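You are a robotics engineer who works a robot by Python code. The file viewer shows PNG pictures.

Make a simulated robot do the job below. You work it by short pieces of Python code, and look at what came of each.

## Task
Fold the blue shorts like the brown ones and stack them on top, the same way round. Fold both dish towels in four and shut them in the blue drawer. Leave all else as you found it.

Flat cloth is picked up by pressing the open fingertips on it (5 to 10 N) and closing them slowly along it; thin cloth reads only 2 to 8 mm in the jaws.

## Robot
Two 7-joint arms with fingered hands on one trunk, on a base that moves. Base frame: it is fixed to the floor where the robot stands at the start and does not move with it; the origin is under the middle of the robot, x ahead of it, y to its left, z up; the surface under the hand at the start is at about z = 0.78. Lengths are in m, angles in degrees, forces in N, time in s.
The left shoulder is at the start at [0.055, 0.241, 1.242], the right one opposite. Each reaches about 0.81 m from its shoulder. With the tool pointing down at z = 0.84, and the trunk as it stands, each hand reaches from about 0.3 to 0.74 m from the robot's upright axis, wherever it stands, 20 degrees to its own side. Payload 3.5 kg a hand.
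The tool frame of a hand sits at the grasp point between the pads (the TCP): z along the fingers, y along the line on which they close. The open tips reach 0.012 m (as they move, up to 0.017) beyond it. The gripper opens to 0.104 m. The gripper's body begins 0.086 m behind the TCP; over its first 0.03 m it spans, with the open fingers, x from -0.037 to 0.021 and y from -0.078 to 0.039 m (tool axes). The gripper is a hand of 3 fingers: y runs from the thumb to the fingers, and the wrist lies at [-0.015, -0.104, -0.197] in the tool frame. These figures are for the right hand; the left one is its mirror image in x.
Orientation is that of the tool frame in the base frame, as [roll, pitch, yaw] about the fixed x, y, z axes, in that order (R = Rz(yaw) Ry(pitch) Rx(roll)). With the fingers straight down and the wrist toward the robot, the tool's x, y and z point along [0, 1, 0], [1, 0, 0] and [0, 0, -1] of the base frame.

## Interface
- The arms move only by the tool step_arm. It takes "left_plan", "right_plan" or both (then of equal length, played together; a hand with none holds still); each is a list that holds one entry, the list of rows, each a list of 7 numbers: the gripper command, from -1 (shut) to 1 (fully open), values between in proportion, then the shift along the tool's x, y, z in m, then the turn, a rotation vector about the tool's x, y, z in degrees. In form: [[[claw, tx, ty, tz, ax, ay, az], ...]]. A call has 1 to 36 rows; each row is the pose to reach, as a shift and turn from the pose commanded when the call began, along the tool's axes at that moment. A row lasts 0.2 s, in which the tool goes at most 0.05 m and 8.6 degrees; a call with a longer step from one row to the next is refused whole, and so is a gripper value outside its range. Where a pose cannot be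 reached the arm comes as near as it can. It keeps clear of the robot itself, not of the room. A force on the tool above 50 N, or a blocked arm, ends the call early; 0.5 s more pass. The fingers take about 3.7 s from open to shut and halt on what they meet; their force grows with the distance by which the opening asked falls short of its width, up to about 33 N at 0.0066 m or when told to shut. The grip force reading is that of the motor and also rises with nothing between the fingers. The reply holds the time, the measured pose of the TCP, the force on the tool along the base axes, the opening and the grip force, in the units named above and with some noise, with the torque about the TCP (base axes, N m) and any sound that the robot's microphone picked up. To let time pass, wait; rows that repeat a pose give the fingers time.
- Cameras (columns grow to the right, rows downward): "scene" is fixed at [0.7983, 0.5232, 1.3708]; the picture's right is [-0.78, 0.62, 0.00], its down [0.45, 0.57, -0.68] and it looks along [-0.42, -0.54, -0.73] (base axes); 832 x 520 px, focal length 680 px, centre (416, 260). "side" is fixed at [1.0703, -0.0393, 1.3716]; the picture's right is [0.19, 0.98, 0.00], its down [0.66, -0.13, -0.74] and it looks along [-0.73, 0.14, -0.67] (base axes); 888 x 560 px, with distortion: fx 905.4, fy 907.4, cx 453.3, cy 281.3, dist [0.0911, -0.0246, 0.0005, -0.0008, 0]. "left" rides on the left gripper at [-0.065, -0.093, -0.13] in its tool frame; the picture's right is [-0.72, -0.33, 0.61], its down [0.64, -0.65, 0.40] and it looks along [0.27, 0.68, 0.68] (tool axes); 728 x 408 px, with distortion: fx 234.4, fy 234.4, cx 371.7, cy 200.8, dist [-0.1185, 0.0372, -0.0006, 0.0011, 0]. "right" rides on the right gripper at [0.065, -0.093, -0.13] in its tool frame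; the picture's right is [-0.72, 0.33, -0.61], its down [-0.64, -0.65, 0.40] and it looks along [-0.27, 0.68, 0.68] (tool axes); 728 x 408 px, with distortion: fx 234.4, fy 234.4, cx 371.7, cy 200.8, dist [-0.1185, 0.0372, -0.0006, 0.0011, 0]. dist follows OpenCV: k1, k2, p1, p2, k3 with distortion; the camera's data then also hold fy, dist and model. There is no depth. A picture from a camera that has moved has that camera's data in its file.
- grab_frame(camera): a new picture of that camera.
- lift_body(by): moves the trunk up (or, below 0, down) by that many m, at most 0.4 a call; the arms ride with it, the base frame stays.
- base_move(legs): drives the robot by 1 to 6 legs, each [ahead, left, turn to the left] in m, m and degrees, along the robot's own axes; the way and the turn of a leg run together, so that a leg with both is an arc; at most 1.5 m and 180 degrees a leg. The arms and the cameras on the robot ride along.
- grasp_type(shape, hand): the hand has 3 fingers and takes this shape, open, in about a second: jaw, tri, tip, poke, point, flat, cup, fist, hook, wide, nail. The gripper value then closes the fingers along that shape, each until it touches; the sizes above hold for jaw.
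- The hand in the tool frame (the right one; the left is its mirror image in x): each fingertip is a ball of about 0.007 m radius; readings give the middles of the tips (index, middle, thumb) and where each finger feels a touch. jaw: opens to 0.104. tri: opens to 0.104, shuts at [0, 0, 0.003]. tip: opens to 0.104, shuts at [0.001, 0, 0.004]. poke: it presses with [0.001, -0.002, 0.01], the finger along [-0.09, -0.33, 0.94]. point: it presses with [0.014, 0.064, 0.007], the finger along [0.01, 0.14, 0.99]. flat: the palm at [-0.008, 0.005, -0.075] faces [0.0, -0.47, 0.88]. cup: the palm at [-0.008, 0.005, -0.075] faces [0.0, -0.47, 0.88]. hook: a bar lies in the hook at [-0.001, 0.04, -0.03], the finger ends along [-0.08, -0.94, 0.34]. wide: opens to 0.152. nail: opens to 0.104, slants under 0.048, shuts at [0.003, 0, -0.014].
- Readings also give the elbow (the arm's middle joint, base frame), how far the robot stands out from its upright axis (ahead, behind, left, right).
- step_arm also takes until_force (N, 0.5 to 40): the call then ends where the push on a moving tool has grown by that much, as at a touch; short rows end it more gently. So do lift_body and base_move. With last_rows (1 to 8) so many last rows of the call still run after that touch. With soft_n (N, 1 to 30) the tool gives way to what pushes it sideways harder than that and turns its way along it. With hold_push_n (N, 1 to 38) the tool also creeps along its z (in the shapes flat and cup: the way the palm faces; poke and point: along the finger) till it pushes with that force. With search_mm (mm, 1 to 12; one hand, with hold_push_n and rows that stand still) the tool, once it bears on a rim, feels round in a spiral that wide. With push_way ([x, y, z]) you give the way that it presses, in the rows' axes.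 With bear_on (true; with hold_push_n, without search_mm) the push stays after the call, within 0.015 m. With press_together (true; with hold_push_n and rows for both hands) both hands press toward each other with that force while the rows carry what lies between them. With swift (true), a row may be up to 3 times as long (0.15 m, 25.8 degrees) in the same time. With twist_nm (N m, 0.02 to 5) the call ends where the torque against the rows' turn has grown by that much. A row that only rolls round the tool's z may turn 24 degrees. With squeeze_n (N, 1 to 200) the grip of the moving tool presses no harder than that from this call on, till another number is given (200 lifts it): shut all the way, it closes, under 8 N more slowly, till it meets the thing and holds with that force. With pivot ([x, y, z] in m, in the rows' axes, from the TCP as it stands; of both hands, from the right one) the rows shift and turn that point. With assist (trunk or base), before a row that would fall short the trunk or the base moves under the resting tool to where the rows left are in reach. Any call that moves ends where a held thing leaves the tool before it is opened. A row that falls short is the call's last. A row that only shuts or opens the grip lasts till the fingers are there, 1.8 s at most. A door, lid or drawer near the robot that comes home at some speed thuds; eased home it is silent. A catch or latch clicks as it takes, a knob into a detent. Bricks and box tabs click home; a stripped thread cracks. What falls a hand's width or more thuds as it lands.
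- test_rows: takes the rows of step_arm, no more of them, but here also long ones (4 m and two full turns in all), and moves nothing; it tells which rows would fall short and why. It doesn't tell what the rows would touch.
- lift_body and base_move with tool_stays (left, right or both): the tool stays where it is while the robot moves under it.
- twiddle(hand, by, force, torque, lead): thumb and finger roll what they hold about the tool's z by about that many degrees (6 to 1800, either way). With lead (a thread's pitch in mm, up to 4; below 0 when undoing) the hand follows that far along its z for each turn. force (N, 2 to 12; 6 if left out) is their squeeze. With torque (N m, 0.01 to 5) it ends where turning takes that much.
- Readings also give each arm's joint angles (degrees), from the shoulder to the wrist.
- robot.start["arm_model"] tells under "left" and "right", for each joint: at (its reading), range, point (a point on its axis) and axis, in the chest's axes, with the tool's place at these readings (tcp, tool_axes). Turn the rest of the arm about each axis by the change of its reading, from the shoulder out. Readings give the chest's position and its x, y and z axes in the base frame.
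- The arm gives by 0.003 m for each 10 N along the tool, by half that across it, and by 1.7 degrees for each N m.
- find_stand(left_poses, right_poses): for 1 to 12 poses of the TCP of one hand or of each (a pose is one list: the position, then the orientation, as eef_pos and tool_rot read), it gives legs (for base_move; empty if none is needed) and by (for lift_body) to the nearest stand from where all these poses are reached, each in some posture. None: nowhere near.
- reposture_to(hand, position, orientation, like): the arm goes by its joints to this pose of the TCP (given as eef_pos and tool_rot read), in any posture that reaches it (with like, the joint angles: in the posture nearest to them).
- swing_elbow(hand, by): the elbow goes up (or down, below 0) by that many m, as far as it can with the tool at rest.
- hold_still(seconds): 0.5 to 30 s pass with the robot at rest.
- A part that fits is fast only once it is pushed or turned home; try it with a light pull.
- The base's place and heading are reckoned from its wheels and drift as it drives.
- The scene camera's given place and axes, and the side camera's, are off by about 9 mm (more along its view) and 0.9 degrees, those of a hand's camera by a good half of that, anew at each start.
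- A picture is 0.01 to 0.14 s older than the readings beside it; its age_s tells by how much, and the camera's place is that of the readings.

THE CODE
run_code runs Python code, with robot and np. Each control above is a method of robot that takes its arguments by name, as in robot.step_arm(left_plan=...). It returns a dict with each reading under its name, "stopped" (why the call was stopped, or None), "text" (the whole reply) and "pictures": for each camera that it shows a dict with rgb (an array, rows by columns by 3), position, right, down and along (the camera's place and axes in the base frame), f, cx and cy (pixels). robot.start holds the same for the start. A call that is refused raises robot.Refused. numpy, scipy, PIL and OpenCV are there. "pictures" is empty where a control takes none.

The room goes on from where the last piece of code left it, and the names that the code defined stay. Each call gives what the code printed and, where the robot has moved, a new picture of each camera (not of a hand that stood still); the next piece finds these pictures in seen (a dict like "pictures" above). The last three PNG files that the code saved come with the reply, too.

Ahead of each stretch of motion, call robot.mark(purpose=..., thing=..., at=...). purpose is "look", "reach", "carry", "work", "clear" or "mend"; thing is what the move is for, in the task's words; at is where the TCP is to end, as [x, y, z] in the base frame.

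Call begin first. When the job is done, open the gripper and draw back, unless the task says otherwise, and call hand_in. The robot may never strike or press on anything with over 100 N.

Request:
begin()

```text
The code runs in /workdir/runs/start0.
clock: 0.0
left_eef_pos: [0.354, 0.2542, 0.9145]
left_tool_rot: [-180.0, 0.0, 90.0]
left_contact_force: [0.0, 0.0, 0.0]
left_torque: [0.0, 0.0, 0.0]
left_width: 0.1035
left_grip_force: 0.1
left_shape: jaw
left_fingertips: [[-0.0051, 0.0586, 0.0026], [0.0117, 0.0592, 0.0041], [0.0001, -0.0592, 0.0023]]
left_joint angles: [-5.4, 28.0, -4.6, 143.8, 14.7, -91.4, 24.9]
left_elbow: [0.032, 0.38, 0.974]
right_eef_pos: [0.5464, -0.1524, 0.9169]
right_tool_rot: [-180.0, 0.1, 90.0]
right_contact_force: [0.0, 0.0, 0.0]
right_torque: [0.0, 0.0, 0.0]
right_width: 0.1035
right_grip_force: 0.0
right_shape: jaw
right_fingertips: [[0.0057, 0.0581, 0.0022], [-0.0106, 0.0588, 0.0037], [0.0001, -0.059, 0.0016]]
right_joint angles: [58.6, 34.4, -64.9, 100.9, 29.4, -77.5, 59.4]
right_elbow: [0.273, -0.389, 1.093]
trunk travel left (down, up): [-0.338, 0.416]
robot x, y, heading: [-0.0007, 0.0017, -0.1]
stands out: [0.62, 0.24, 0.45, 0.46]
chest position: [0.0355, -0.0, 1.2443]
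chest axes: [[0.9951, 0.0, -0.0987], [0.0, 1.0, 0.0], [0.0987, 0.0, 0.9951]]
at 0 s; pictures: scene, right, left, side
```

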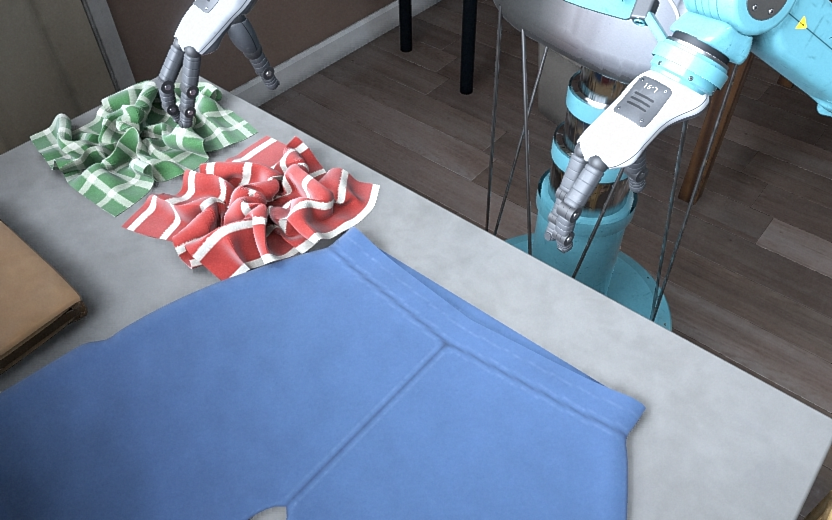

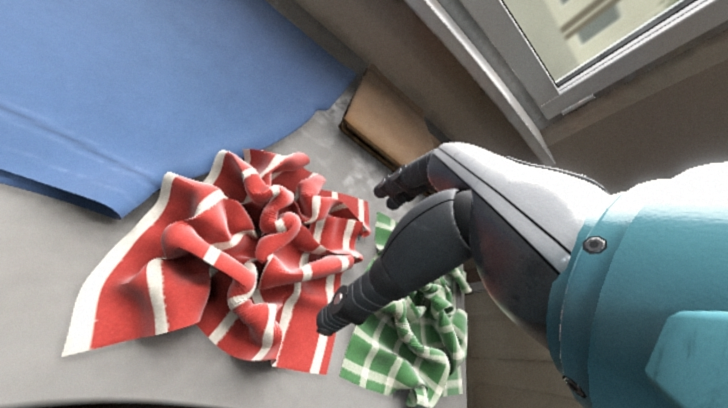

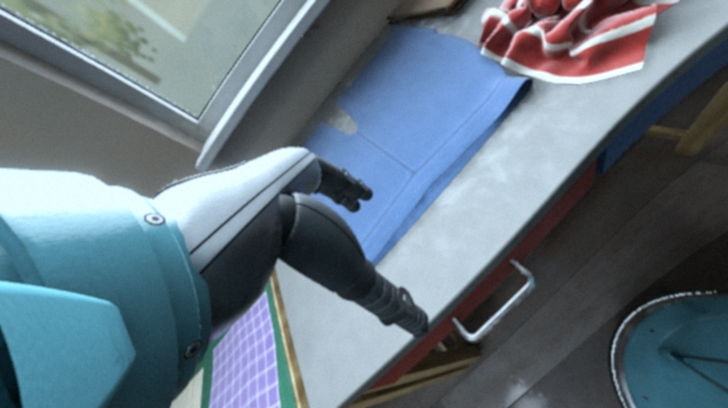

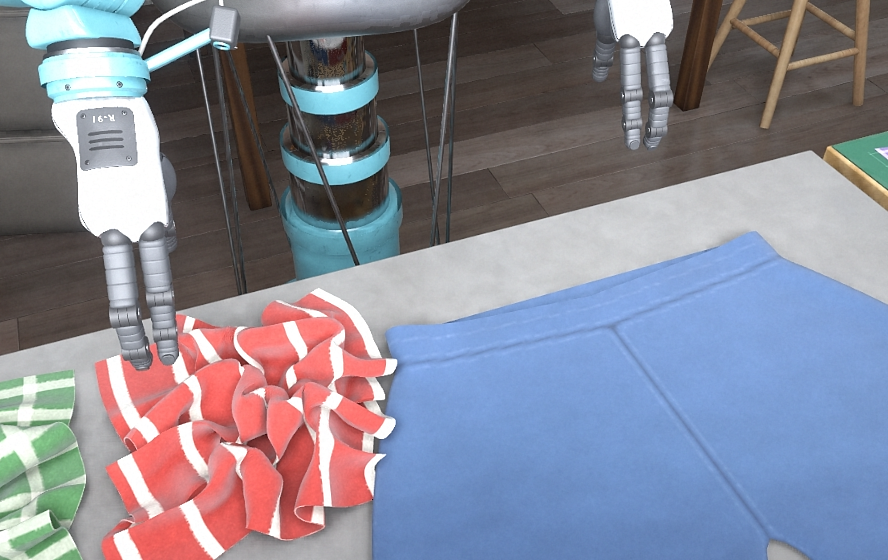

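```python
import numpy as np, cv2
from PIL import Image
print(robot.start.keys())
for k,v in robot.start['pictures'].items():
    print(k,{a:(b if a!='rgb' else b.shape) for a,b in v.items()})
print(robot.start['arm_model'])
print(robot.start.get('text'))
print([m for m in dir(robot) if not m.startswith('_')])
```

```text
dict_keys(['stopped', 'text', 'clock', 'left_eef_pos', 'left_tool_rot', 'left_contact_force', 'left_torque', 'left_width', 'left_grip_force', 'left_shape', 'left_fingertips', 'left_joint angles', 'left_elbow', 'right_eef_pos', 'right_tool_rot', 'right_contact_force', 'right_torque', 'right_width', 'right_grip_force', 'right_shape', 'right_fingertips', 'right_joint angles', 'right_elbow', 'trunk travel left (down, up)', 'robot x, y, heading', 'stands out', 'chest position', 'chest axes', 'pictures', 'arm_model'])
scene {'position': array([0.7983, 0.5232, 1.3708]), 'right': array([-0.7843,  0.6203,  0.    ]), 'down': array([ 0.453 ,  0.5728, -0.6831]), 'along': array([-0.4238, -0.5358, -0.7303]), 'f': 680.1, 'cx': 416.0, 'cy': 260.0, 'age_s': 0.049, 'rgb': (520, 832, 3)}
right {'position': array([ 0.4532, -0.0879,  1.0467]), 'right': array([ 0.3263, -0.7188,  0.6139]), 'down': array([-0.6536, -0.6407, -0.4029]), 'along': array([ 0.683 , -0.2698, -0.6788]), 'f': 234.4, 'cx': 371.7, 'cy': 200.8, 'fy': 234.4, 'dist': array([-0.1185,  0.0372, -0.0006,  0.0011,  0.    ]), 'model': 'radial', 'age_s': 0.04, 'rgb': (408, 728, 3)}
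left {'position': array([0.2604, 0.1893, 1.0437]), 'right': array([-0.3264, -0.7189, -0.6137]), 'down': array([-0.6527,  0.641 , -0.4039]), 'along': array([ 0.6837,  0.2687, -0.6785]), 'f': 234.4, 'cx': 371.7, 'cy': 200.8, 'fy': 234.4, 'dist': array([-0.1185,  0.0372, -0.0006,  0.0011,  0.    ]), 'model': 'radial', 'age_s': 0.049, 'rgb': (408, 728, 3)}
side {'position': array([ 1.0703, -0.0393,  1.3716]), 'right': array([0.187 , 0.9824, 0.    ]), 'down': array([ 0.659 , -0.1254, -0.7416]), 'along': array([-0.7285,  0.1387, -0.6709]), 'f': 905.4, 'cx': 453.3, 'cy': 281.3, 'fy': 907.4, 'dist': array([ 0.0911, -0.0246,  0.0005, -0.0008,  0.    ]), 'model': 'radial', 'age_s': 0.023, 'rgb': (560, 888, 3)}
{'left': {'at': [-5.4, 27.95, -4.55, 143.84, 14.66, -91.38, 24.85], 'range': [[-66.0, 170.0], [-23.0, 147.0], [-147.0, 147.0], [2.0, 144.0], [-164.0, 164.0], [-115.0, 115.0], [-172.0, 172.0]], 'point': [[0.02, 0.1735, 0.0], [0.02, 0.2405, 0.0], [0.0125, 0.2829, -0.0796], [0.0233, 0.3799, -0.269], [0.1028, 0.3488, -0.2306], [0.226, 0.2693, -0.1108], [0.2633, 0.2693, -0.1512]], 'axis': [[0.0, -1.0, 0.0], [0.9956, 0.0, -0.0942], [0.0832, -0.4687, 0.8794], [-0.1231, -0.8806, -0.4577], [-0.6507, 0.4198, -0.6327], [-0.3087, -0.9076, -0.2847], [-0.6779, -0.0001, 0.7352]], 'slides': [False, False, False, False, False, False, False], 'tcp': [0.3495, 0.2542, -0.2967], 'tool_axes': [[-0.0004, 1.0, -0.0002], [0.9951, 0.0004, 0.0989], [0.0989, -0.0002, -0.9951]]}, 'right': {'at': [58.65, 34.38, -64.89, 100.94, 29.42, -77.54, 59.42], 'range': [[-66.0, 170.0], [-23.0, 147.0], [-147.0, 147.0], [2.0, 144.0], [-164.0, 164.0], [-115.0, 115.0], [-172.0, 172.0]], 'point': [[0.02, -0.1735, 0.0], [0.02, -0.2405, 0.0], [0.0838, -0.2916, -0.0389], [0.2515, -0.3894, -0.1267], [0.3205, -0.3263, -0.1226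], [0.4174, -0.1671, -0.0893], [0.4547, -0.1672, -0.1298]], 'axis': [[0.0, -1.0, 0.0], [-0.5203, 0.0, -0.854], [0.7048, -0.5647, -0.4294], [0.2665, -0.3502, 0.898], [0.5118, 0.8409, 0.176], [0.6333, -0.5078, 0.5841], [0.6773, -0.0015, -0.7357]], 'slides': [False, False, False, False, False, False, False], 'tcp': [0.5407, -0.1524, -0.2754], 'tool_axes': [[0.0002, 1.0, -0.0019], [0.9952, 0.0, 0.0981], [0.0981, -0.0019, -0.9952]]}}
clock: 0.0
left_eef_pos: [0.354, 0.2542, 0.9145]
left_tool_rot: [-180.0, 0.0, 90.0]
left_contact_force: [0.0, 0.0, 0.0]
left_torque: [0.0, 0.0, 0.0]
left_width: 0.1035
left_grip_force: 0.1
left_shape: jaw
left_fingertips: [[-0.0051, 0.0586, 0.0026], [0.0117, 0.0592, 0.0041], [0.0001, -0.0592, 0.0023]]
left_joint angles: [-5.4, 28.0, -4.6, 143.8, 14.7, -91.4, 24.9]
left_elbow: [0.032, 0.38, 0.974]
right_eef_pos: [0.5464, -0.1524, 0.9169]
right_tool_rot: [-180.0, 0.1, 90.0]
right_contact_force: [0.0, 0.0, 0.0]
right_torque: [0.0, 0.0, 0.0]
right_width: 0.1035
right_grip_force: 0.0
right_shape: jaw
right_fingertips: [[0.0057, 0.0581, 0.0022], [-0.0106, 0.0588, 0.0037], [0.0001, -0.059, 0.0016]]
right_joint angles: [58.6, 34.4, -64.9, 100.9, 29.4, -77.5, 59.4]
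right_elbow: [0.273, -0.389, 1.093]
trunk travel left (down, up): [-0.338, 0.416]
robot x, y, heading: [-0.0007, 0.0017, -0.1]
stands out: [0.62, 0.24, 0.45, 0.46]
chest position: [0.0355, -0.0, 1.2443]
chest axes: [[0.9951, 0.0, -0.0987], [0.0, 1.0, 0.0], [0.0987, 0.0, 0.9951]]
['Refused', 'start']
at 0 s; pictures: none, as the robot has not moved
```

```python
from scipy.spatial.transform import Rotation as Rot
TZ=0.78
def camR(c): return np.array([c['right'],c['down'],c['along']],float)
def camK(c): return np.array([[c['f'],0,c['cx']],[0,c.get('fy',c['f']),c['cy']],[0,0,1]],float)
def camD(c): return np.array(c.get('dist',np.zeros(5)),float)
def proj(c,P):
    P=np.atleast_2d(np.array(P,float))
    q=(P-np.array(c['position']))@camR(c).T
    z=q[:,2]; zz=np.where(z>1e-3,z,1e-3)
    x=q[:,0]/zz; y=q[:,1]/zz
    k1,k2,p1,p2,k3=camD(c)
    r2=x*x+y*y
    f=1+k1*r2+k2*r2*r2+k3*r2**3
    xd=x*f+2*p1*x*y+p2*(r2+2*x*x); yd=y*f+p1*(r2+2*y*y)+2*p2*x*y
    K=camK(c)
    uv=np.stack([K[0,0]*xd+K[0,2],K[1,1]*yd+K[1,2]],1)
    uv[(z<=1e-3)]=-1e4
    if k2<0: uv[r2>1.0]=-1e4
    return uv
def ray(c,u,v):
    p=cv2.undistortPointsIter(np.array([[[u,v]]],float),camK(c),camD(c),None,None,(cv2.TERM_CRITERIA_COUNT|cv2.TERM_CRITERIA_EPS,100,1e-9))[0,0]
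    d=np.array([p[0],p[1],1.])@camR(c)
    return d/np.linalg.norm(d)
def onz(c,u,v,z=None):
    if z is None: z=TZ
    d=ray(c,u,v); o=np.array(c['position'])
    return o+d*(z-o[2])/d[2]
def tri(obs):
    A=np.zeros((3,3));b=np.zeros(3)
    for c,u,v in obs:
        d=ray(c,u,v);M=np.eye(3)-np.outer(d,d);A+=M;b+=M@np.array(c['position'])
    p=np.linalg.solve(A,b)
    return p,[float(np.linalg.norm(np.cross(p-np.array(c['position']),ray(c,u,v)))) for c,u,v in obs]
def top(c,x0=0.25,x1=1.15,y0=-0.7,y1=0.7,res=0.00125,z=None,grid=0.1,name=None,pts=None):
    # picture: up = +x, left = +y
    if z is None: z=TZ
    xs=np.arange(x1,x0,-res); ys=np.arange(y1,y0,-res)
    X,Y=np.meshgrid(xs,ys,indexing='ij')
    uv=proj(c,np.stack([X.ravel(),Y.ravel(),np.full(X.size,z)],1)).astype(np.float32)
    im=cv2.remap(c['rgb'],uv[:,0].reshape(X.shape),uv[:,1].reshape(X.shape),cv2.INTER_CUBIC)
    im=np.ascontiguousarray(im)
    if grid:
        ov=im.copy()
        for x in np.arange(np.ceil(x0/grid)*grid,x1+1e-9,grid):
            r=int(round((x1-x)/res)); cv2.line(ov,(0,r),(im.shape[1],r),(255,255,0),1)
        for y in np.arange(np.ceil(y0/grid)*grid,y1+1e-9,grid):
            r=int(round((y1-y)/res)); cv2.line(ov,(r,0),(r,im.shape[0]),(255,255,0),1)
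        im=cv2.addWeighted(ov,0.35,im,0.65,0)
        for x in np.arange(np.ceil(x0/grid)*grid,x1+1e-9,grid):
            r=int(round((x1-x)/res)); cv2.putText(im,'%.2f'%x,(2,r-2),0,0.4,(255,255,0),1,cv2.LINE_AA)
        for y in np.arange(np.ceil(y0/grid)*grid,y1+1e-9,grid):
            r=int(round((y1-y)/res)); cv2.putText(im,'%.2f'%y,(r+2,12),0,0.4,(255,255,0),1,cv2.LINE_AA)
    if pts is not None:
        for p in pts: cv2.circle(im,(int(round((y1-p[1])/res)),int(round((x1-p[0])/res))),4,(255,0,255),1,cv2.LINE_AA)
    if name: Image.fromarray(im).save(name)
    return im
def crop(c,u0,v0,u1,v1,s=3,name=None,step=20):
    im=cv2.resize(c['rgb'][v0:v1,u0:u1],None,fx=s,fy=s,interpolation=cv2.INTER_CUBIC)
    im=np.ascontiguousarray(im)
    if step:
        for u in range(-(-u0//step)*step,u1,step):
            X=int((u-u0+.5)*s); cv2.line(im,(X,0),(X,8),(255,255,0),1); cv2.putText(im,str(u),(X-10,20),0,0.35,(255,255,0),1,cv2.LINE_AA)
        for v in range(-(-v0//step)*step,v1,step):
            Y=int((v-v0+.5)*s); cv2.line(im,(0,Y),(8,Y),(255,255,0),1); cv2.putText(im,str(v),(10,Y+4),0,0.35,(255,255,0),1,cv2.LINE_AA)
    if name: Image.fromarray(im).save(name)
    return im
S0=robot.start['pictures']
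a=top(S0['scene'],name='t_scene.png'); b=top(S0['side'],name='t_side.png')
a=top(S0['right'],res=0.0018,x1=1.25); b=top(S0['left'],res=0.0018,x1=1.25)
Image.fromarray(np.vstack([a,b])).save('t_hands.png')
```

```text
at 0 s; pictures: t_scene.png, t_side.png, t_hands.png
```

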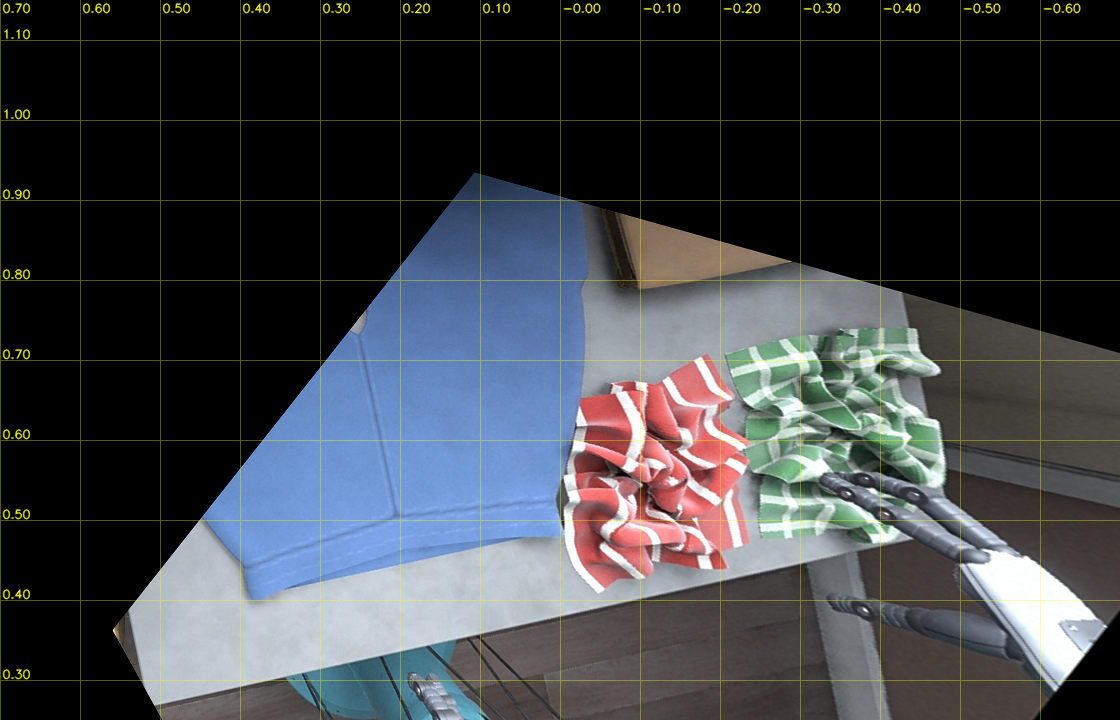

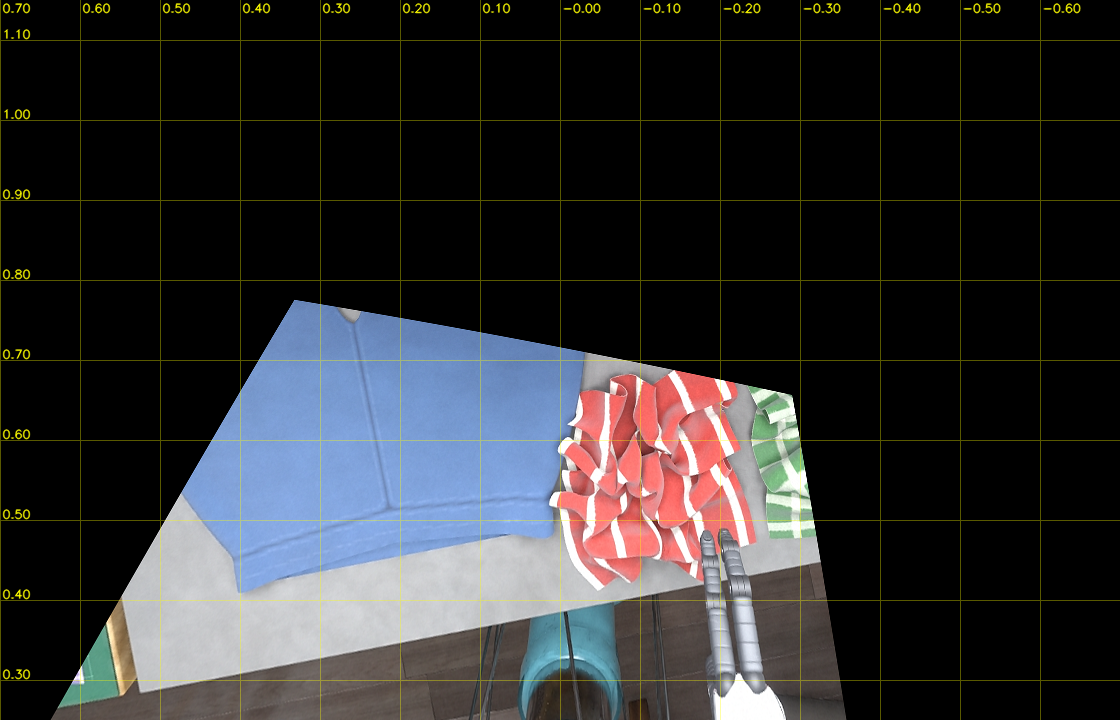

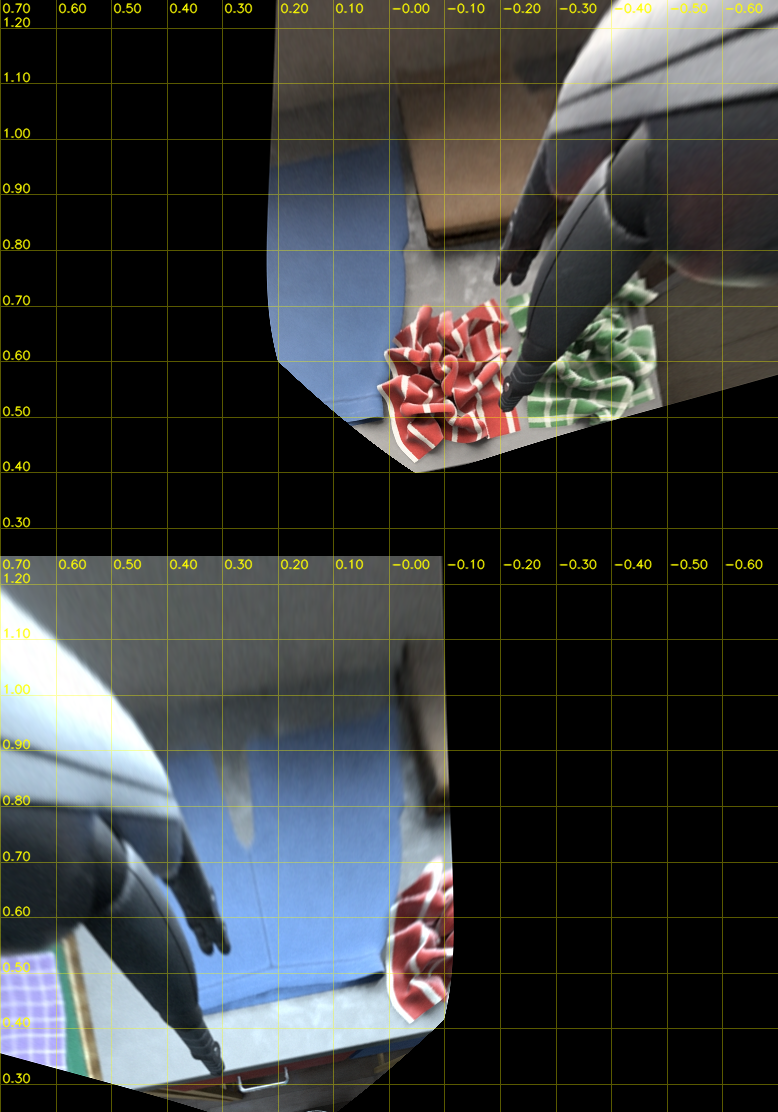

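```python
crop(S0['right'],300,30,560,230,s=4,name='c1.png')
crop(S0['left'],330,0,728,408,s=2.5,name='c2.png')
crop(S0['scene'],0,180,200,420,s=4,name='c3.png')
```

```text
at 0 s; pictures: c1.png, c2.png, c3.png
```

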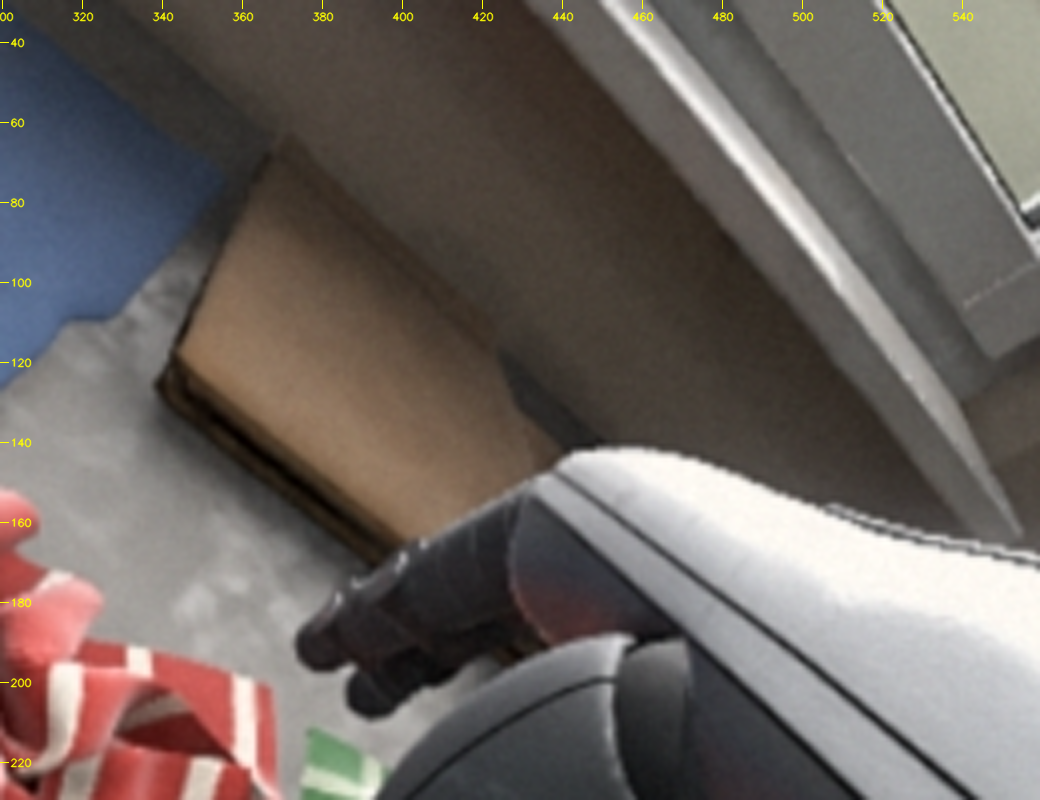

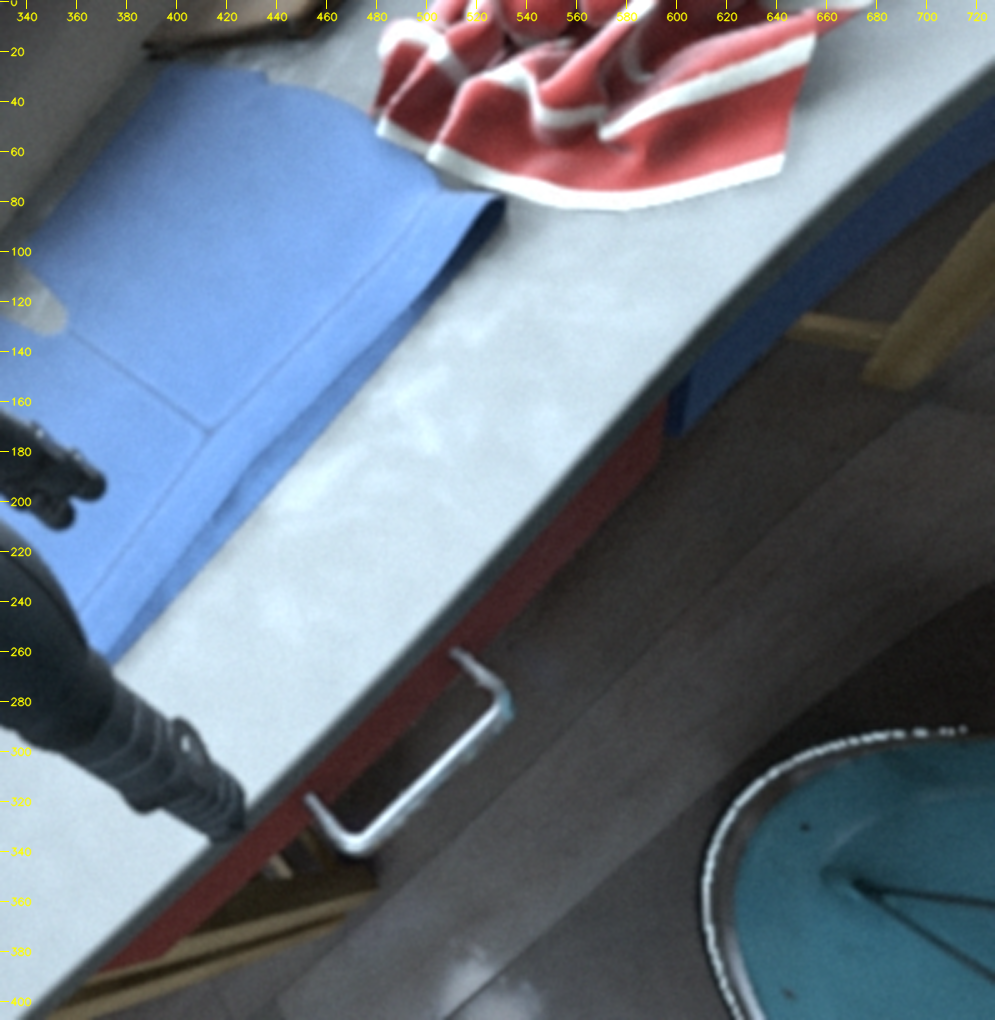

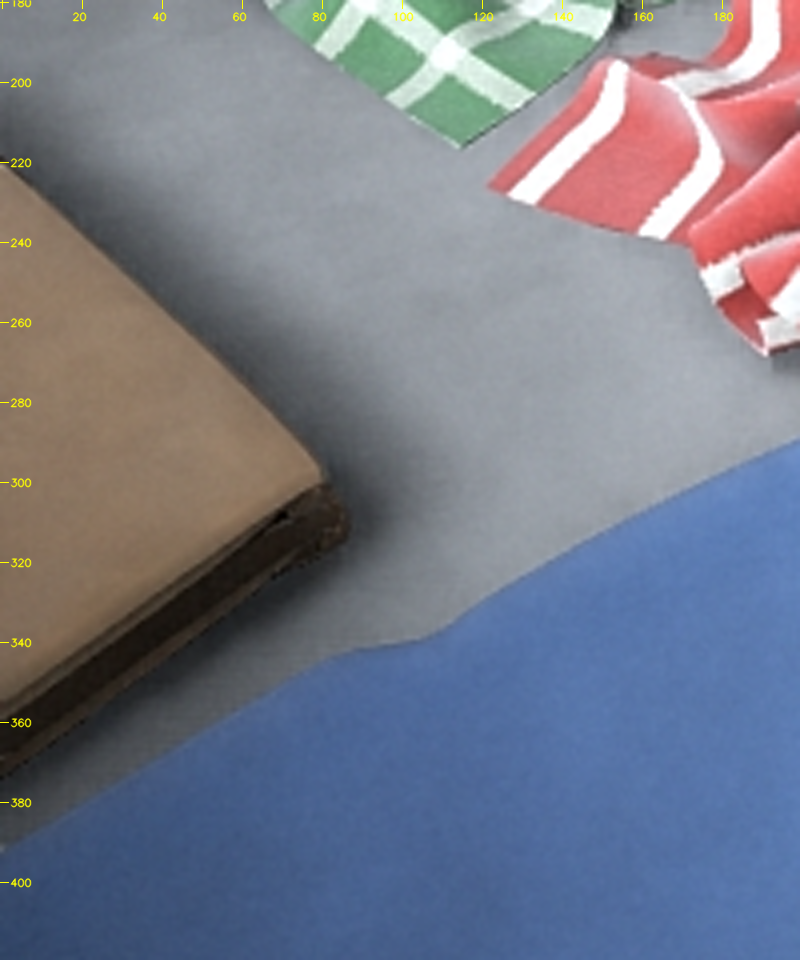

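```python
sc,sd,cr,cl=S0['scene'],S0['side'],S0['right'],S0['left']
# table edge
for nm,c,pts in [('side',sd,[(0,355),(400,257),(812,151),(887,232)]),('scene',sc,[(201,77),(500,238),(831,420),(806,510),(0,155)]),('left',cl,[(345,405),(500,248),(600,140),(720,26)])]:
    print(nm,[onz(c,*p).round(3).tolist() for p in pts])
# shared points
print('waist seam',tri([(sc,446,344),(sd,614,326),(cl,412,173)]))
print('crotch',tri([(sc,287,507),(sd,772,539),(cl,356,130)]))
print('red corner',tri([(sc,380,185),(sd,318,289),(cl,642,67),(cr,62,356)]))
print('red corner2',tri([(sc,122,226),(cr,367,201)]))
print('waist L',tri([(sc,645,405),(sd,755,231)]))
print('waist R',tri([(sc,355,228),(sd,390,326),(cl,530,79),(cr,121,217)]))
print('brown top corner',tri([(sc,80,299),(cr,343,118)]))
for x in (0.7,0.8,0.9,1.0):
    print(x,robot.find_stand(right_poses=[[x,-0.2,0.80,-180,0,90]]))
```

```text
side [[0.448, -0.325, 0.78], [0.382, 0.037, 0.78], [0.287, 0.526, 0.78], [0.437, 0.53, 0.78]]
scene [[0.476, -0.435, 0.78], [0.352, 0.125, 0.78], [0.271, 0.508, 0.78], [0.373, 0.542, 0.78], [0.785, -0.426, 0.78]]
left [[0.289, 0.448, 0.78], [0.346, 0.188, 0.78], [0.373, 0.042, 0.78], [0.399, -0.077, 0.78]]
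waist seam (array([0.51241491, 0.2131689 , 0.78303493]), [0.00589483034372824, 0.005813430676727066, 0.001788634962235174])
crotch (array([0.73739101, 0.25631386, 0.77510212]), [0.007306659420592041, 0.009177027678443436, 0.003443556472129161])
red corner (array([ 0.41290698, -0.04486292,  0.77825857]), [0.004780300178839904, 0.0021826129934602104, 0.0038458434640717843, 0.004506619863528374])
red corner2 (array([ 0.70843576, -0.18345632,  0.78283383]), [0.0024776716947714165, 0.002477671694771465])
waist L (array([0.41715546, 0.39170732, 0.79467246]), [0.006850009251116295, 0.006850009251116062])
waist R (array([0.49163608, 0.01174406, 0.79109995]), [0.003988450464509665, 0.002615913486283024, 0.004699540868631117, 0.0072367478297944736])
brown top corner (array([ 0.79129692, -0.06799044,  0.81016259]), [0.0011399543335864053, 0.0011399543335863117])
0.7 {'stopped': None, 'text': 'legs: [[0.075, 0.0, 0.0]]\nby: -0.1', 'legs': [[0.075, 0.0, 0.0]], 'by': -0.1, 'pictures': {}}
0.8 {'stopped': None, 'text': 'legs: [[0.075, 0.0, 0.0]]\nby: -0.3', 'legs': [[0.075, 0.0, 0.0]], 'by': -0.3, 'pictures': {}}
0.9 {'stopped': None, 'text': 'legs: [[0.15, 0.0, 0.0], [0.0, 0.0, 15.0]]\nby: -0.2', 'legs': [[0.15, 0.0, 0.0], [0.0, 0.0, 15.0]], 'by': -0.2, 'pictures': {}}
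1.0 {'stopped': None, 'text': 'legs: [[0.225, -0.225, 0.0], [0.0, 0.0, 30.0]]\nby: -0.2', 'legs': [[0.225, -0.225, 0.0], [0.0, 0.0, 30.0]], 'by': -0.2, 'pictures': {}}
at 0 s; pictures: scene, side
```

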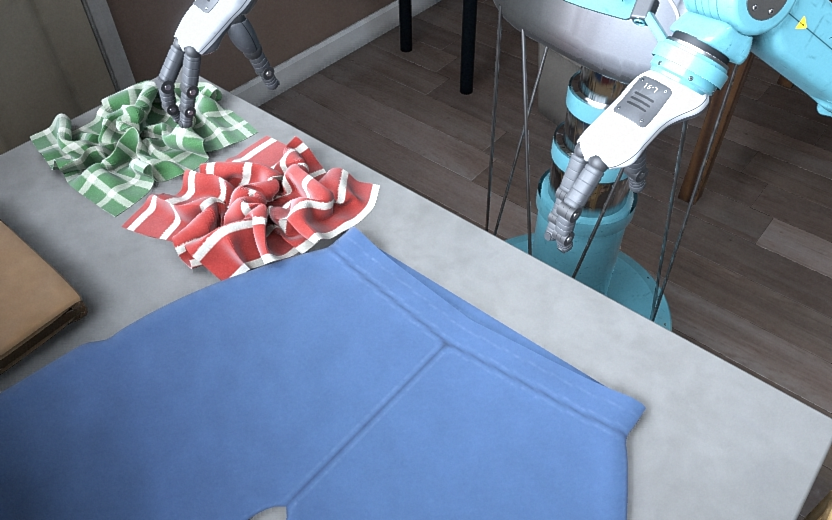

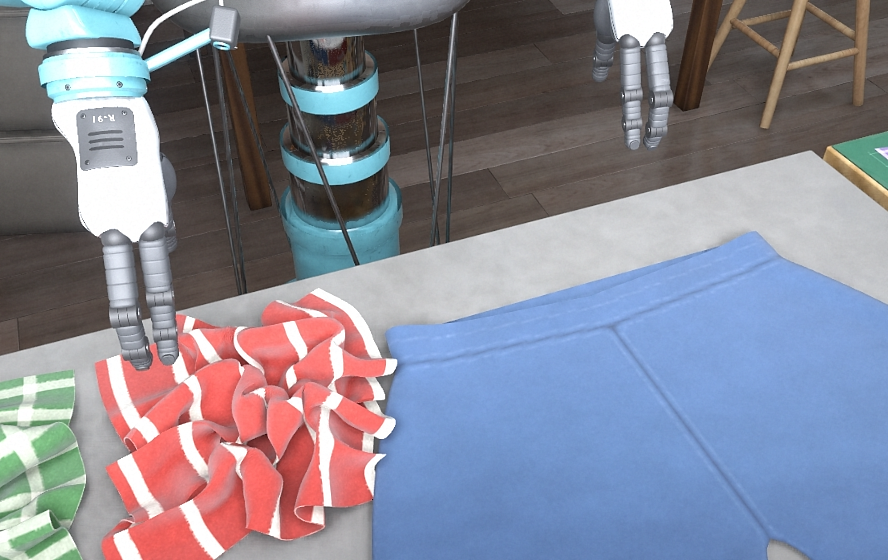

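```python
def RofRPY(rpy): return Rot.from_euler('xyz',rpy,degrees=True).as_matrix()
def tips(r,h):
    R=RofRPY(r[h+'_tool_rot']); return np.array(r[h+'_eef_pos'])+np.array(r[h+'_fingertips'])@R.T
def mark_crop(c,P,half=25,s=6):
    uv=proj(c,P); m=uv.mean(0).astype(int)
    H,W=c['rgb'].shape[:2]
    u0=int(np.clip(m[0]-half,0,W-2*half)); v0=int(np.clip(m[1]-half,0,H-2*half))
    im=crop(c,u0,v0,u0+2*half,v0+2*half,s=s,step=10)
    for q,p in zip(uv,np.atleast_2d(P)):
        rad=0.007*c['f']/np.dot(p-c['position'],c['along'])
        cv2.circle(im,(int((q[0]-u0+.5)*s),int((q[1]-v0+.5)*s)),int(rad*s),(255,0,255),1,cv2.LINE_AA)
    return im
st=robot.start
TR,TL=tips(st,'right'),tips(st,'left')
row1=np.hstack([mark_crop(sc,TR[:2]),mark_crop(sc,TR[2:]),mark_crop(sc,TL[:2]),mark_crop(sc,TL[2:])])
row2=np.hstack([mark_crop(sd,TR[:2]),mark_crop(sd,TR[2:]),mark_crop(sd,TL[:2]),mark_crop(sd,TL[2:])])
row3=np.hstack([mark_crop(cr,TR[:2]),mark_crop(cr,TR[2:]),mark_crop(cl,TL[:2]),mark_crop(cl,TL[2:])])
Image.fromarray(np.vstack([row1,row2,row3])).save('c1.png')
for nm,c,T in [('sc',sc,TR),('sc',sc,TL),('sd',sd,TR),('sd',sd,TL),('cr',cr,TR),('cl',cl,TL)]: print(nm,proj(c,T).round(1).tolist())
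```

```text
sc [[184.5, 119.5], [178.0, 114.2], [271.8, 81.7]]
sc [[555.6, 240.8], [568.0, 252.2], [640.1, 192.4]]
sd [[174.3, 347.2], [149.9, 352.7], [172.2, 240.9]]
sd [[629.6, 139.5], [647.3, 139.3], [596.2, 74.3]]
cr [[383.6, 191.8], [395.3, 203.6], [331.4, 325.6]]
cl [[358.5, 192.1], [346.6, 204.3], [411.3, 326.2]]
at 0 s; pictures: c1.png
```

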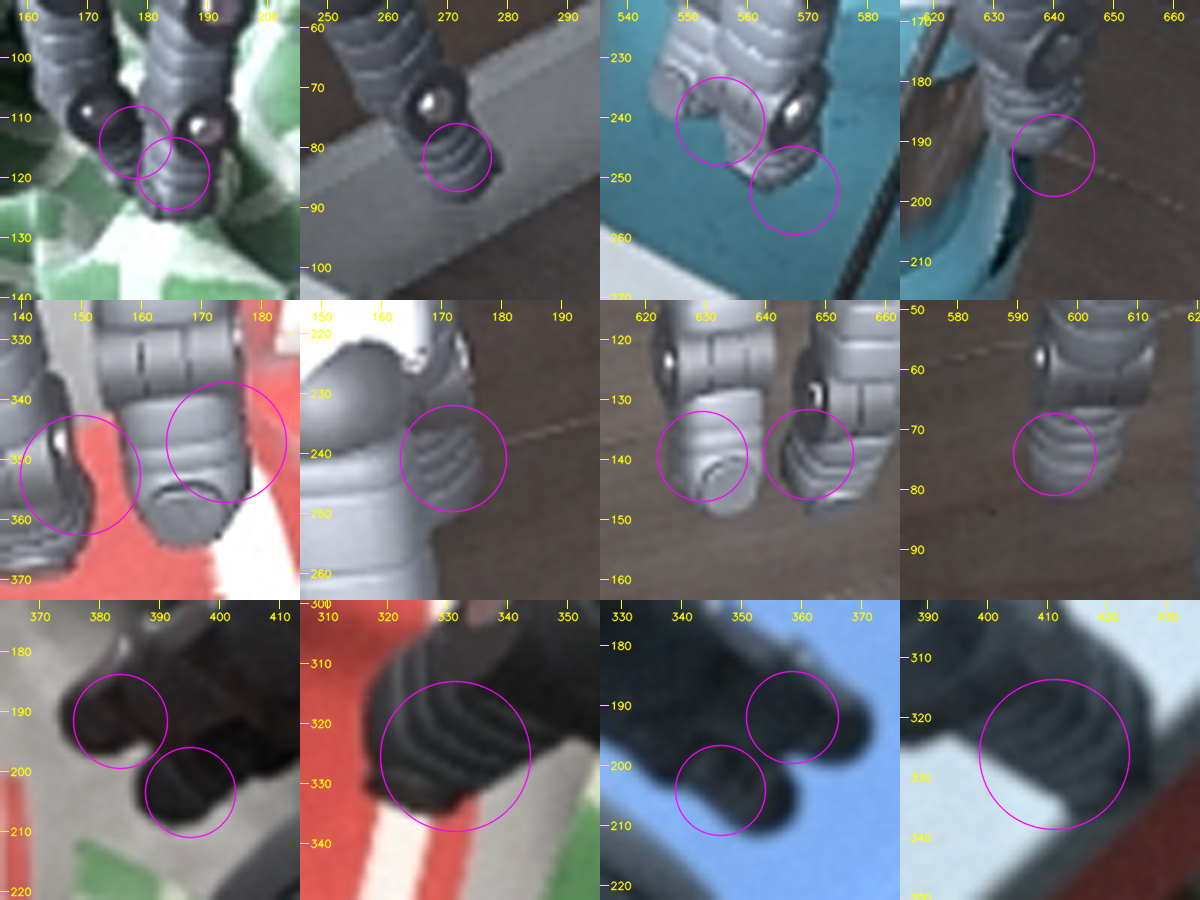

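```python
def pc(c,u,v,half=20,s=5):
    H,W=c['rgb'].shape[:2]
    u0=int(np.clip(u-half,0,W-2*half)); v0=int(np.clip(v-half,0,H-2*half))
    im=crop(c,u0,v0,u0+2*half,v0+2*half,s=s,step=10)
    cv2.drawMarker(im,(int((u-u0+.5)*s),int((v-v0+.5)*s)),(255,0,255),cv2.MARKER_CROSS,12,1)
    return im
def sheet(items,n=6,name='c1.png',**k):
    ims=[pc(*i,**k) for i in items]
    while len(ims)%n: ims.append(np.zeros_like(ims[0]))
    Image.fromarray(np.vstack([np.hstack(ims[i:i+n]) for i in range(0,len(ims),n)])).save(name)
sheet([(sc,446,344),(sd,614,326),(cl,412,173),(sc,287,507),(sd,772,539),(cl,356,130),
(sc,380,185),(sd,318,289),(cl,642,67),(cr,62,356),(sc,122,226),(cr,367,201),
(sc,645,405),(sd,755,231),(sc,355,228),(sd,390,326),(cl,530,79),(cr,121,217),
(sc,257,133),(sd,75,371),(cr,340,375),(sc,114,216),(cr,377,212),(sc,831,420),(sd,812,151),(sc,273,137),(sd,95,363),(cr,326,374)])
```

```text
at 0 s; pictures: c1.png
```

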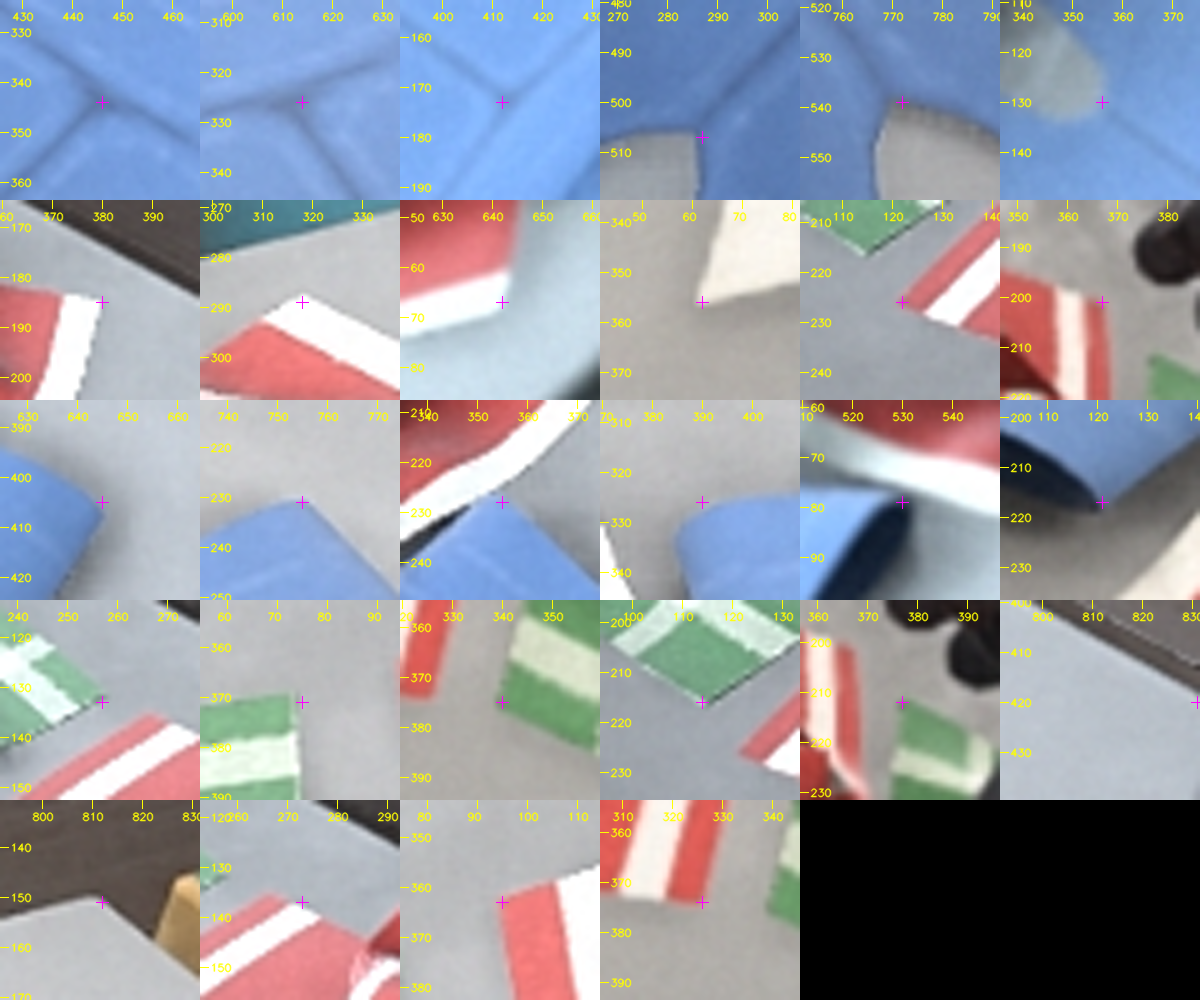

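```python
from scipy.optimize import least_squares
CORR={k:np.zeros(6) for k in ('scene','side','right','left')}
def corr(c,p):
    c=dict(c); R=camR(c)
    c['position']=np.array(c['position'])+p[:3]@R
    R2=Rot.from_rotvec(p[3:]).as_matrix().T@R
    c['right'],c['down'],c['along']=R2
    return c
known=[('scene',TR[0],185.5,119.8),('scene',TR[2],270.5,81.5),('scene',TL[0],552,234),('scene',TL[1],564,244.5),('scene',TL[2],637,185),
('side',TR[0],167,354),('side',TR[1],141,359),('side',TR[2],168,244),('side',TL[0],633,141),('side',TL[1],651,141),('side',TL[2],600,74),
('right',TR[0],381.5,189.5),('right',TR[1],394,201.5),('right',TR[2],328,323),('left',TL[0],364,193),('left',TL[1],351,204.5),('left',TL[2],416,326)]
shared=[([('scene',444.5,343.5),('side',611,326),('left',413,172.5)],None),
([('scene',286,506),('side',769,539),('left',356,131)],None),
([('scene',380,184),('side',318.5,287),('left',643,67),('right',61,356.5)],0.782),
([('scene',121.5,226),('right',367,200.5)],0.782),
([('scene',256,132.5),('side',73.5,369),('right',339,376)],0.782),
([('scene',114.5,216),('right',376.5,211)],0.782),
([('scene',268.5,135),('side',94,362),('right',326,374.5)],0.782)]
edge=[('side',0,355.5),('side',400,257),('side',811,149.5),('scene',500,238),('scene',831,419),('left',345,405),('left',500,248),('left',600,140),('left',720,26)]
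names=list(CORR)
def resid(x):
    cs={n:corr(S0[n],x[6*i:6*i+6]) for i,n in enumerate(names)}
    r=[]
    for i,n in enumerate(names):
        s=1 if i<2 else 0.6
        r+=list(x[6*i:6*i+3]/(np.array([.005,.005,.008])*s))+list(x[6*i+3:6*i+6]/(np.radians(.6)*s))
    for n,P,u,v in known: r+=list((proj(cs[n],P)[0]-[u,v])/2.0)
    for j,(o,z) in enumerate(shared):
        P=x[27+3*j:30+3*j]
        for n,u,v in o: r+=list((proj(cs[n],P)[0]-[u,v])/0.8)
        if z: r.append((P[2]-x[26]-0.002)/0.002)
    for n,u,v in edge:
        P=onz(cs[n],u,v,x[26]); r.append((P[0]*np.cos(x[24])+P[1]*np.sin(x[24])-x[25])/0.002)
    r.append((x[26]-0.78)/0.005)
    return np.array(r)
x0=np.r_[np.zeros(24),0.2,0.378,0.78,np.concatenate([tri([(S0[n],u,v) for n,u,v in o])[0] for o,z in shared])]
sol=least_squares(resid,x0); x=sol.x
print(sol.cost,len(sol.fun)); 
for i,n in enumerate(names): CORR[n]=x[6*i:6*i+6].copy(); print(n,(x[6*i:6*i+3]*1000).round(1),np.degrees(x[6*i+3:6*i+6]).round(2))
print(np.degrees(x[24]),x[25],x[26]); print(x[27:].reshape(-1,3).round(4)); print(sol.fun.round(1))
```

```text
29.450851103494518 113
scene [ 4.9  7.  -7.3] [ 0.21 -0.36  0.79]
side [-2.5 -4.1 15.7] [-0.09  0.19 -0.35]
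right [ 2.6 -0.7 -6.3] [-0.29 -0.35  0.02]
left [-3.4 -0.8 -5.4] [ 0.32 -0.19 -0.11]
11.495600820191747 0.3765865154152845 0.7794587366762724
[[ 0.5143  0.2119  0.7854]
 [ 0.7377  0.2568  0.7816]
 [ 0.4118 -0.0433  0.7821]
 [ 0.7105 -0.1859  0.7823]
 [ 0.4767 -0.2543  0.7807]
 [ 0.7097 -0.2109  0.781 ]
 [ 0.4706 -0.2382  0.7805]]
[ 1.   1.4 -0.9  0.4 -0.6  1.3 -0.5 -0.8  2.  -0.2  0.3 -0.6  0.9 -0.2
 -1.3 -0.8 -1.   0.1 -1.1 -0.3 -1.1  0.9 -0.5 -0.3 -0.   0.5  0.4  0.5
  0.5  0.1  0.7  0.4 -0.2  0.3 -0.1 -1.1  0.4 -0.8 -1.1 -0.9  0.2  0.
  0.2 -0.1 -0.3  0.1  0.2  1.  -0.3  0.8  1.2 -1.7 -0.4  0.8  0.2  0.9
 -0.  -0.8  0.3 -0.4  0.3  0.4  0.1 -0.2  0.   0.2 -0.4  0.1 -1.2  0.2
 -0.8  0.7  0.   0.4  0.1 -0.3 -0.3  0.1  0.3 -0.2  0.1 -0.2  0.3  0.4
  2.  -1.7 -0.1  0.8  0.3 -0.9 -0.4  0.3  0.1  0.5 -0.2 -0.2 -2.  -0.3
  0.6 -0.1 -0.4  0.9 -0.5 -0.9  1.3  0.1 -1.1  0.2 -1.1  1.1 -0.2  0.5
 -0.1]
at 0 s; pictures: none, as the robot has not moved
```

```python
TH=np.radians(11.5)
RT=Rot.from_euler('z',TH).as_matrix()   # table -> base
def t2b(p): return RT@np.array(p,float)
def b2t(p): return RT.T@np.array(p,float)
def camT(c,n):
    c=corr(c,CORR[n])
    for k in ('position','right','down','along'): c[k]=b2t(c[k])
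    return c
def cams(d): return {n:camT(c,n) for n,c in d.items()}
C0=cams(S0)
def gam(im,g=0.6): return (255*(im/255.)**g).astype(np.uint8)
kw=dict(x0=0.3,x1=1.15,y0=-0.65,y1=0.6,res=0.00125)
a=top(C0['scene'],**kw); b=top(C0['side'],**kw); c=top(C0['left'],**kw); d=top(C0['right'],**kw)
def merge(*ims):
    o=ims[0].copy()
    for i in ims[1:]:
        m=(o[:,:,2]<3); o[m]=i[m]
    return o
Image.fromarray(merge(a,b,d,c)).save('c1.png')
Image.fromarray(gam(top(C0['right'],x0=0.7,x1=1.15,y0=-0.6,y1=-0.1,res=0.0006,z=0.81,grid=0.05))).save('c2.png')
Image.fromarray(np.vstack([gam(S0['right']['rgb']),gam(S0['left']['rgb'])])).save('c3.png')
# sill ends
for n,p in [('right',(555,163)),('left',(199,168))]:
    c=C0[n]; d=ray(c,*p); print(n,[ (c['position']+d*(u-c['position'][0])/d[0]).round(3).tolist() for u in (0.95,1.0,1.05)])
for p in [(511,260),(453,318),(533,280),(472,338),(598,175),(603,173)]:
    c=C0['left']; d=ray(c,*p); print(p,[ (c['position']+d*(u-c['position'][0])/d[0]).round(3).tolist() for u in (0.35,0.38,0.39,0.4)])
```

```text
right [[0.95, -0.74, 0.99], [1.0, -0.794, 0.984], [1.05, -0.847, 0.978]]
left [[0.95, 0.426, 0.976], [1.0, 0.448, 0.971], [1.05, 0.47, 0.965]]
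(511, 260) [[0.35, 0.12, 0.826], [0.38, 0.113, 0.712], [0.39, 0.111, 0.674], [0.4, 0.109, 0.636]]
(453, 318) [[0.35, 0.192, 0.829], [0.38, 0.221, 0.716], [0.39, 0.231, 0.679], [0.4, 0.241, 0.641]]
(533, 280) [[0.35, 0.114, 0.689], [0.38, 0.104, 0.505], [0.39, 0.101, 0.444], [0.4, 0.097, 0.383]]
(472, 338) [[0.35, 0.223, 0.7], [0.38, 0.268, 0.522], [0.39, 0.283, 0.463], [0.4, 0.298, 0.404]]
(598, 175) [[0.35, 0.011, 0.803], [0.38, -0.052, 0.678], [0.39, -0.073, 0.636], [0.4, -0.094, 0.594]]
(603, 173) [[0.35, 0.003, 0.795], [0.38, -0.064, 0.666], [0.39, -0.086, 0.623], [0.4, -0.108, 0.58]]
at 0 s; pictures: c1.png, c2.png, c3.png
```

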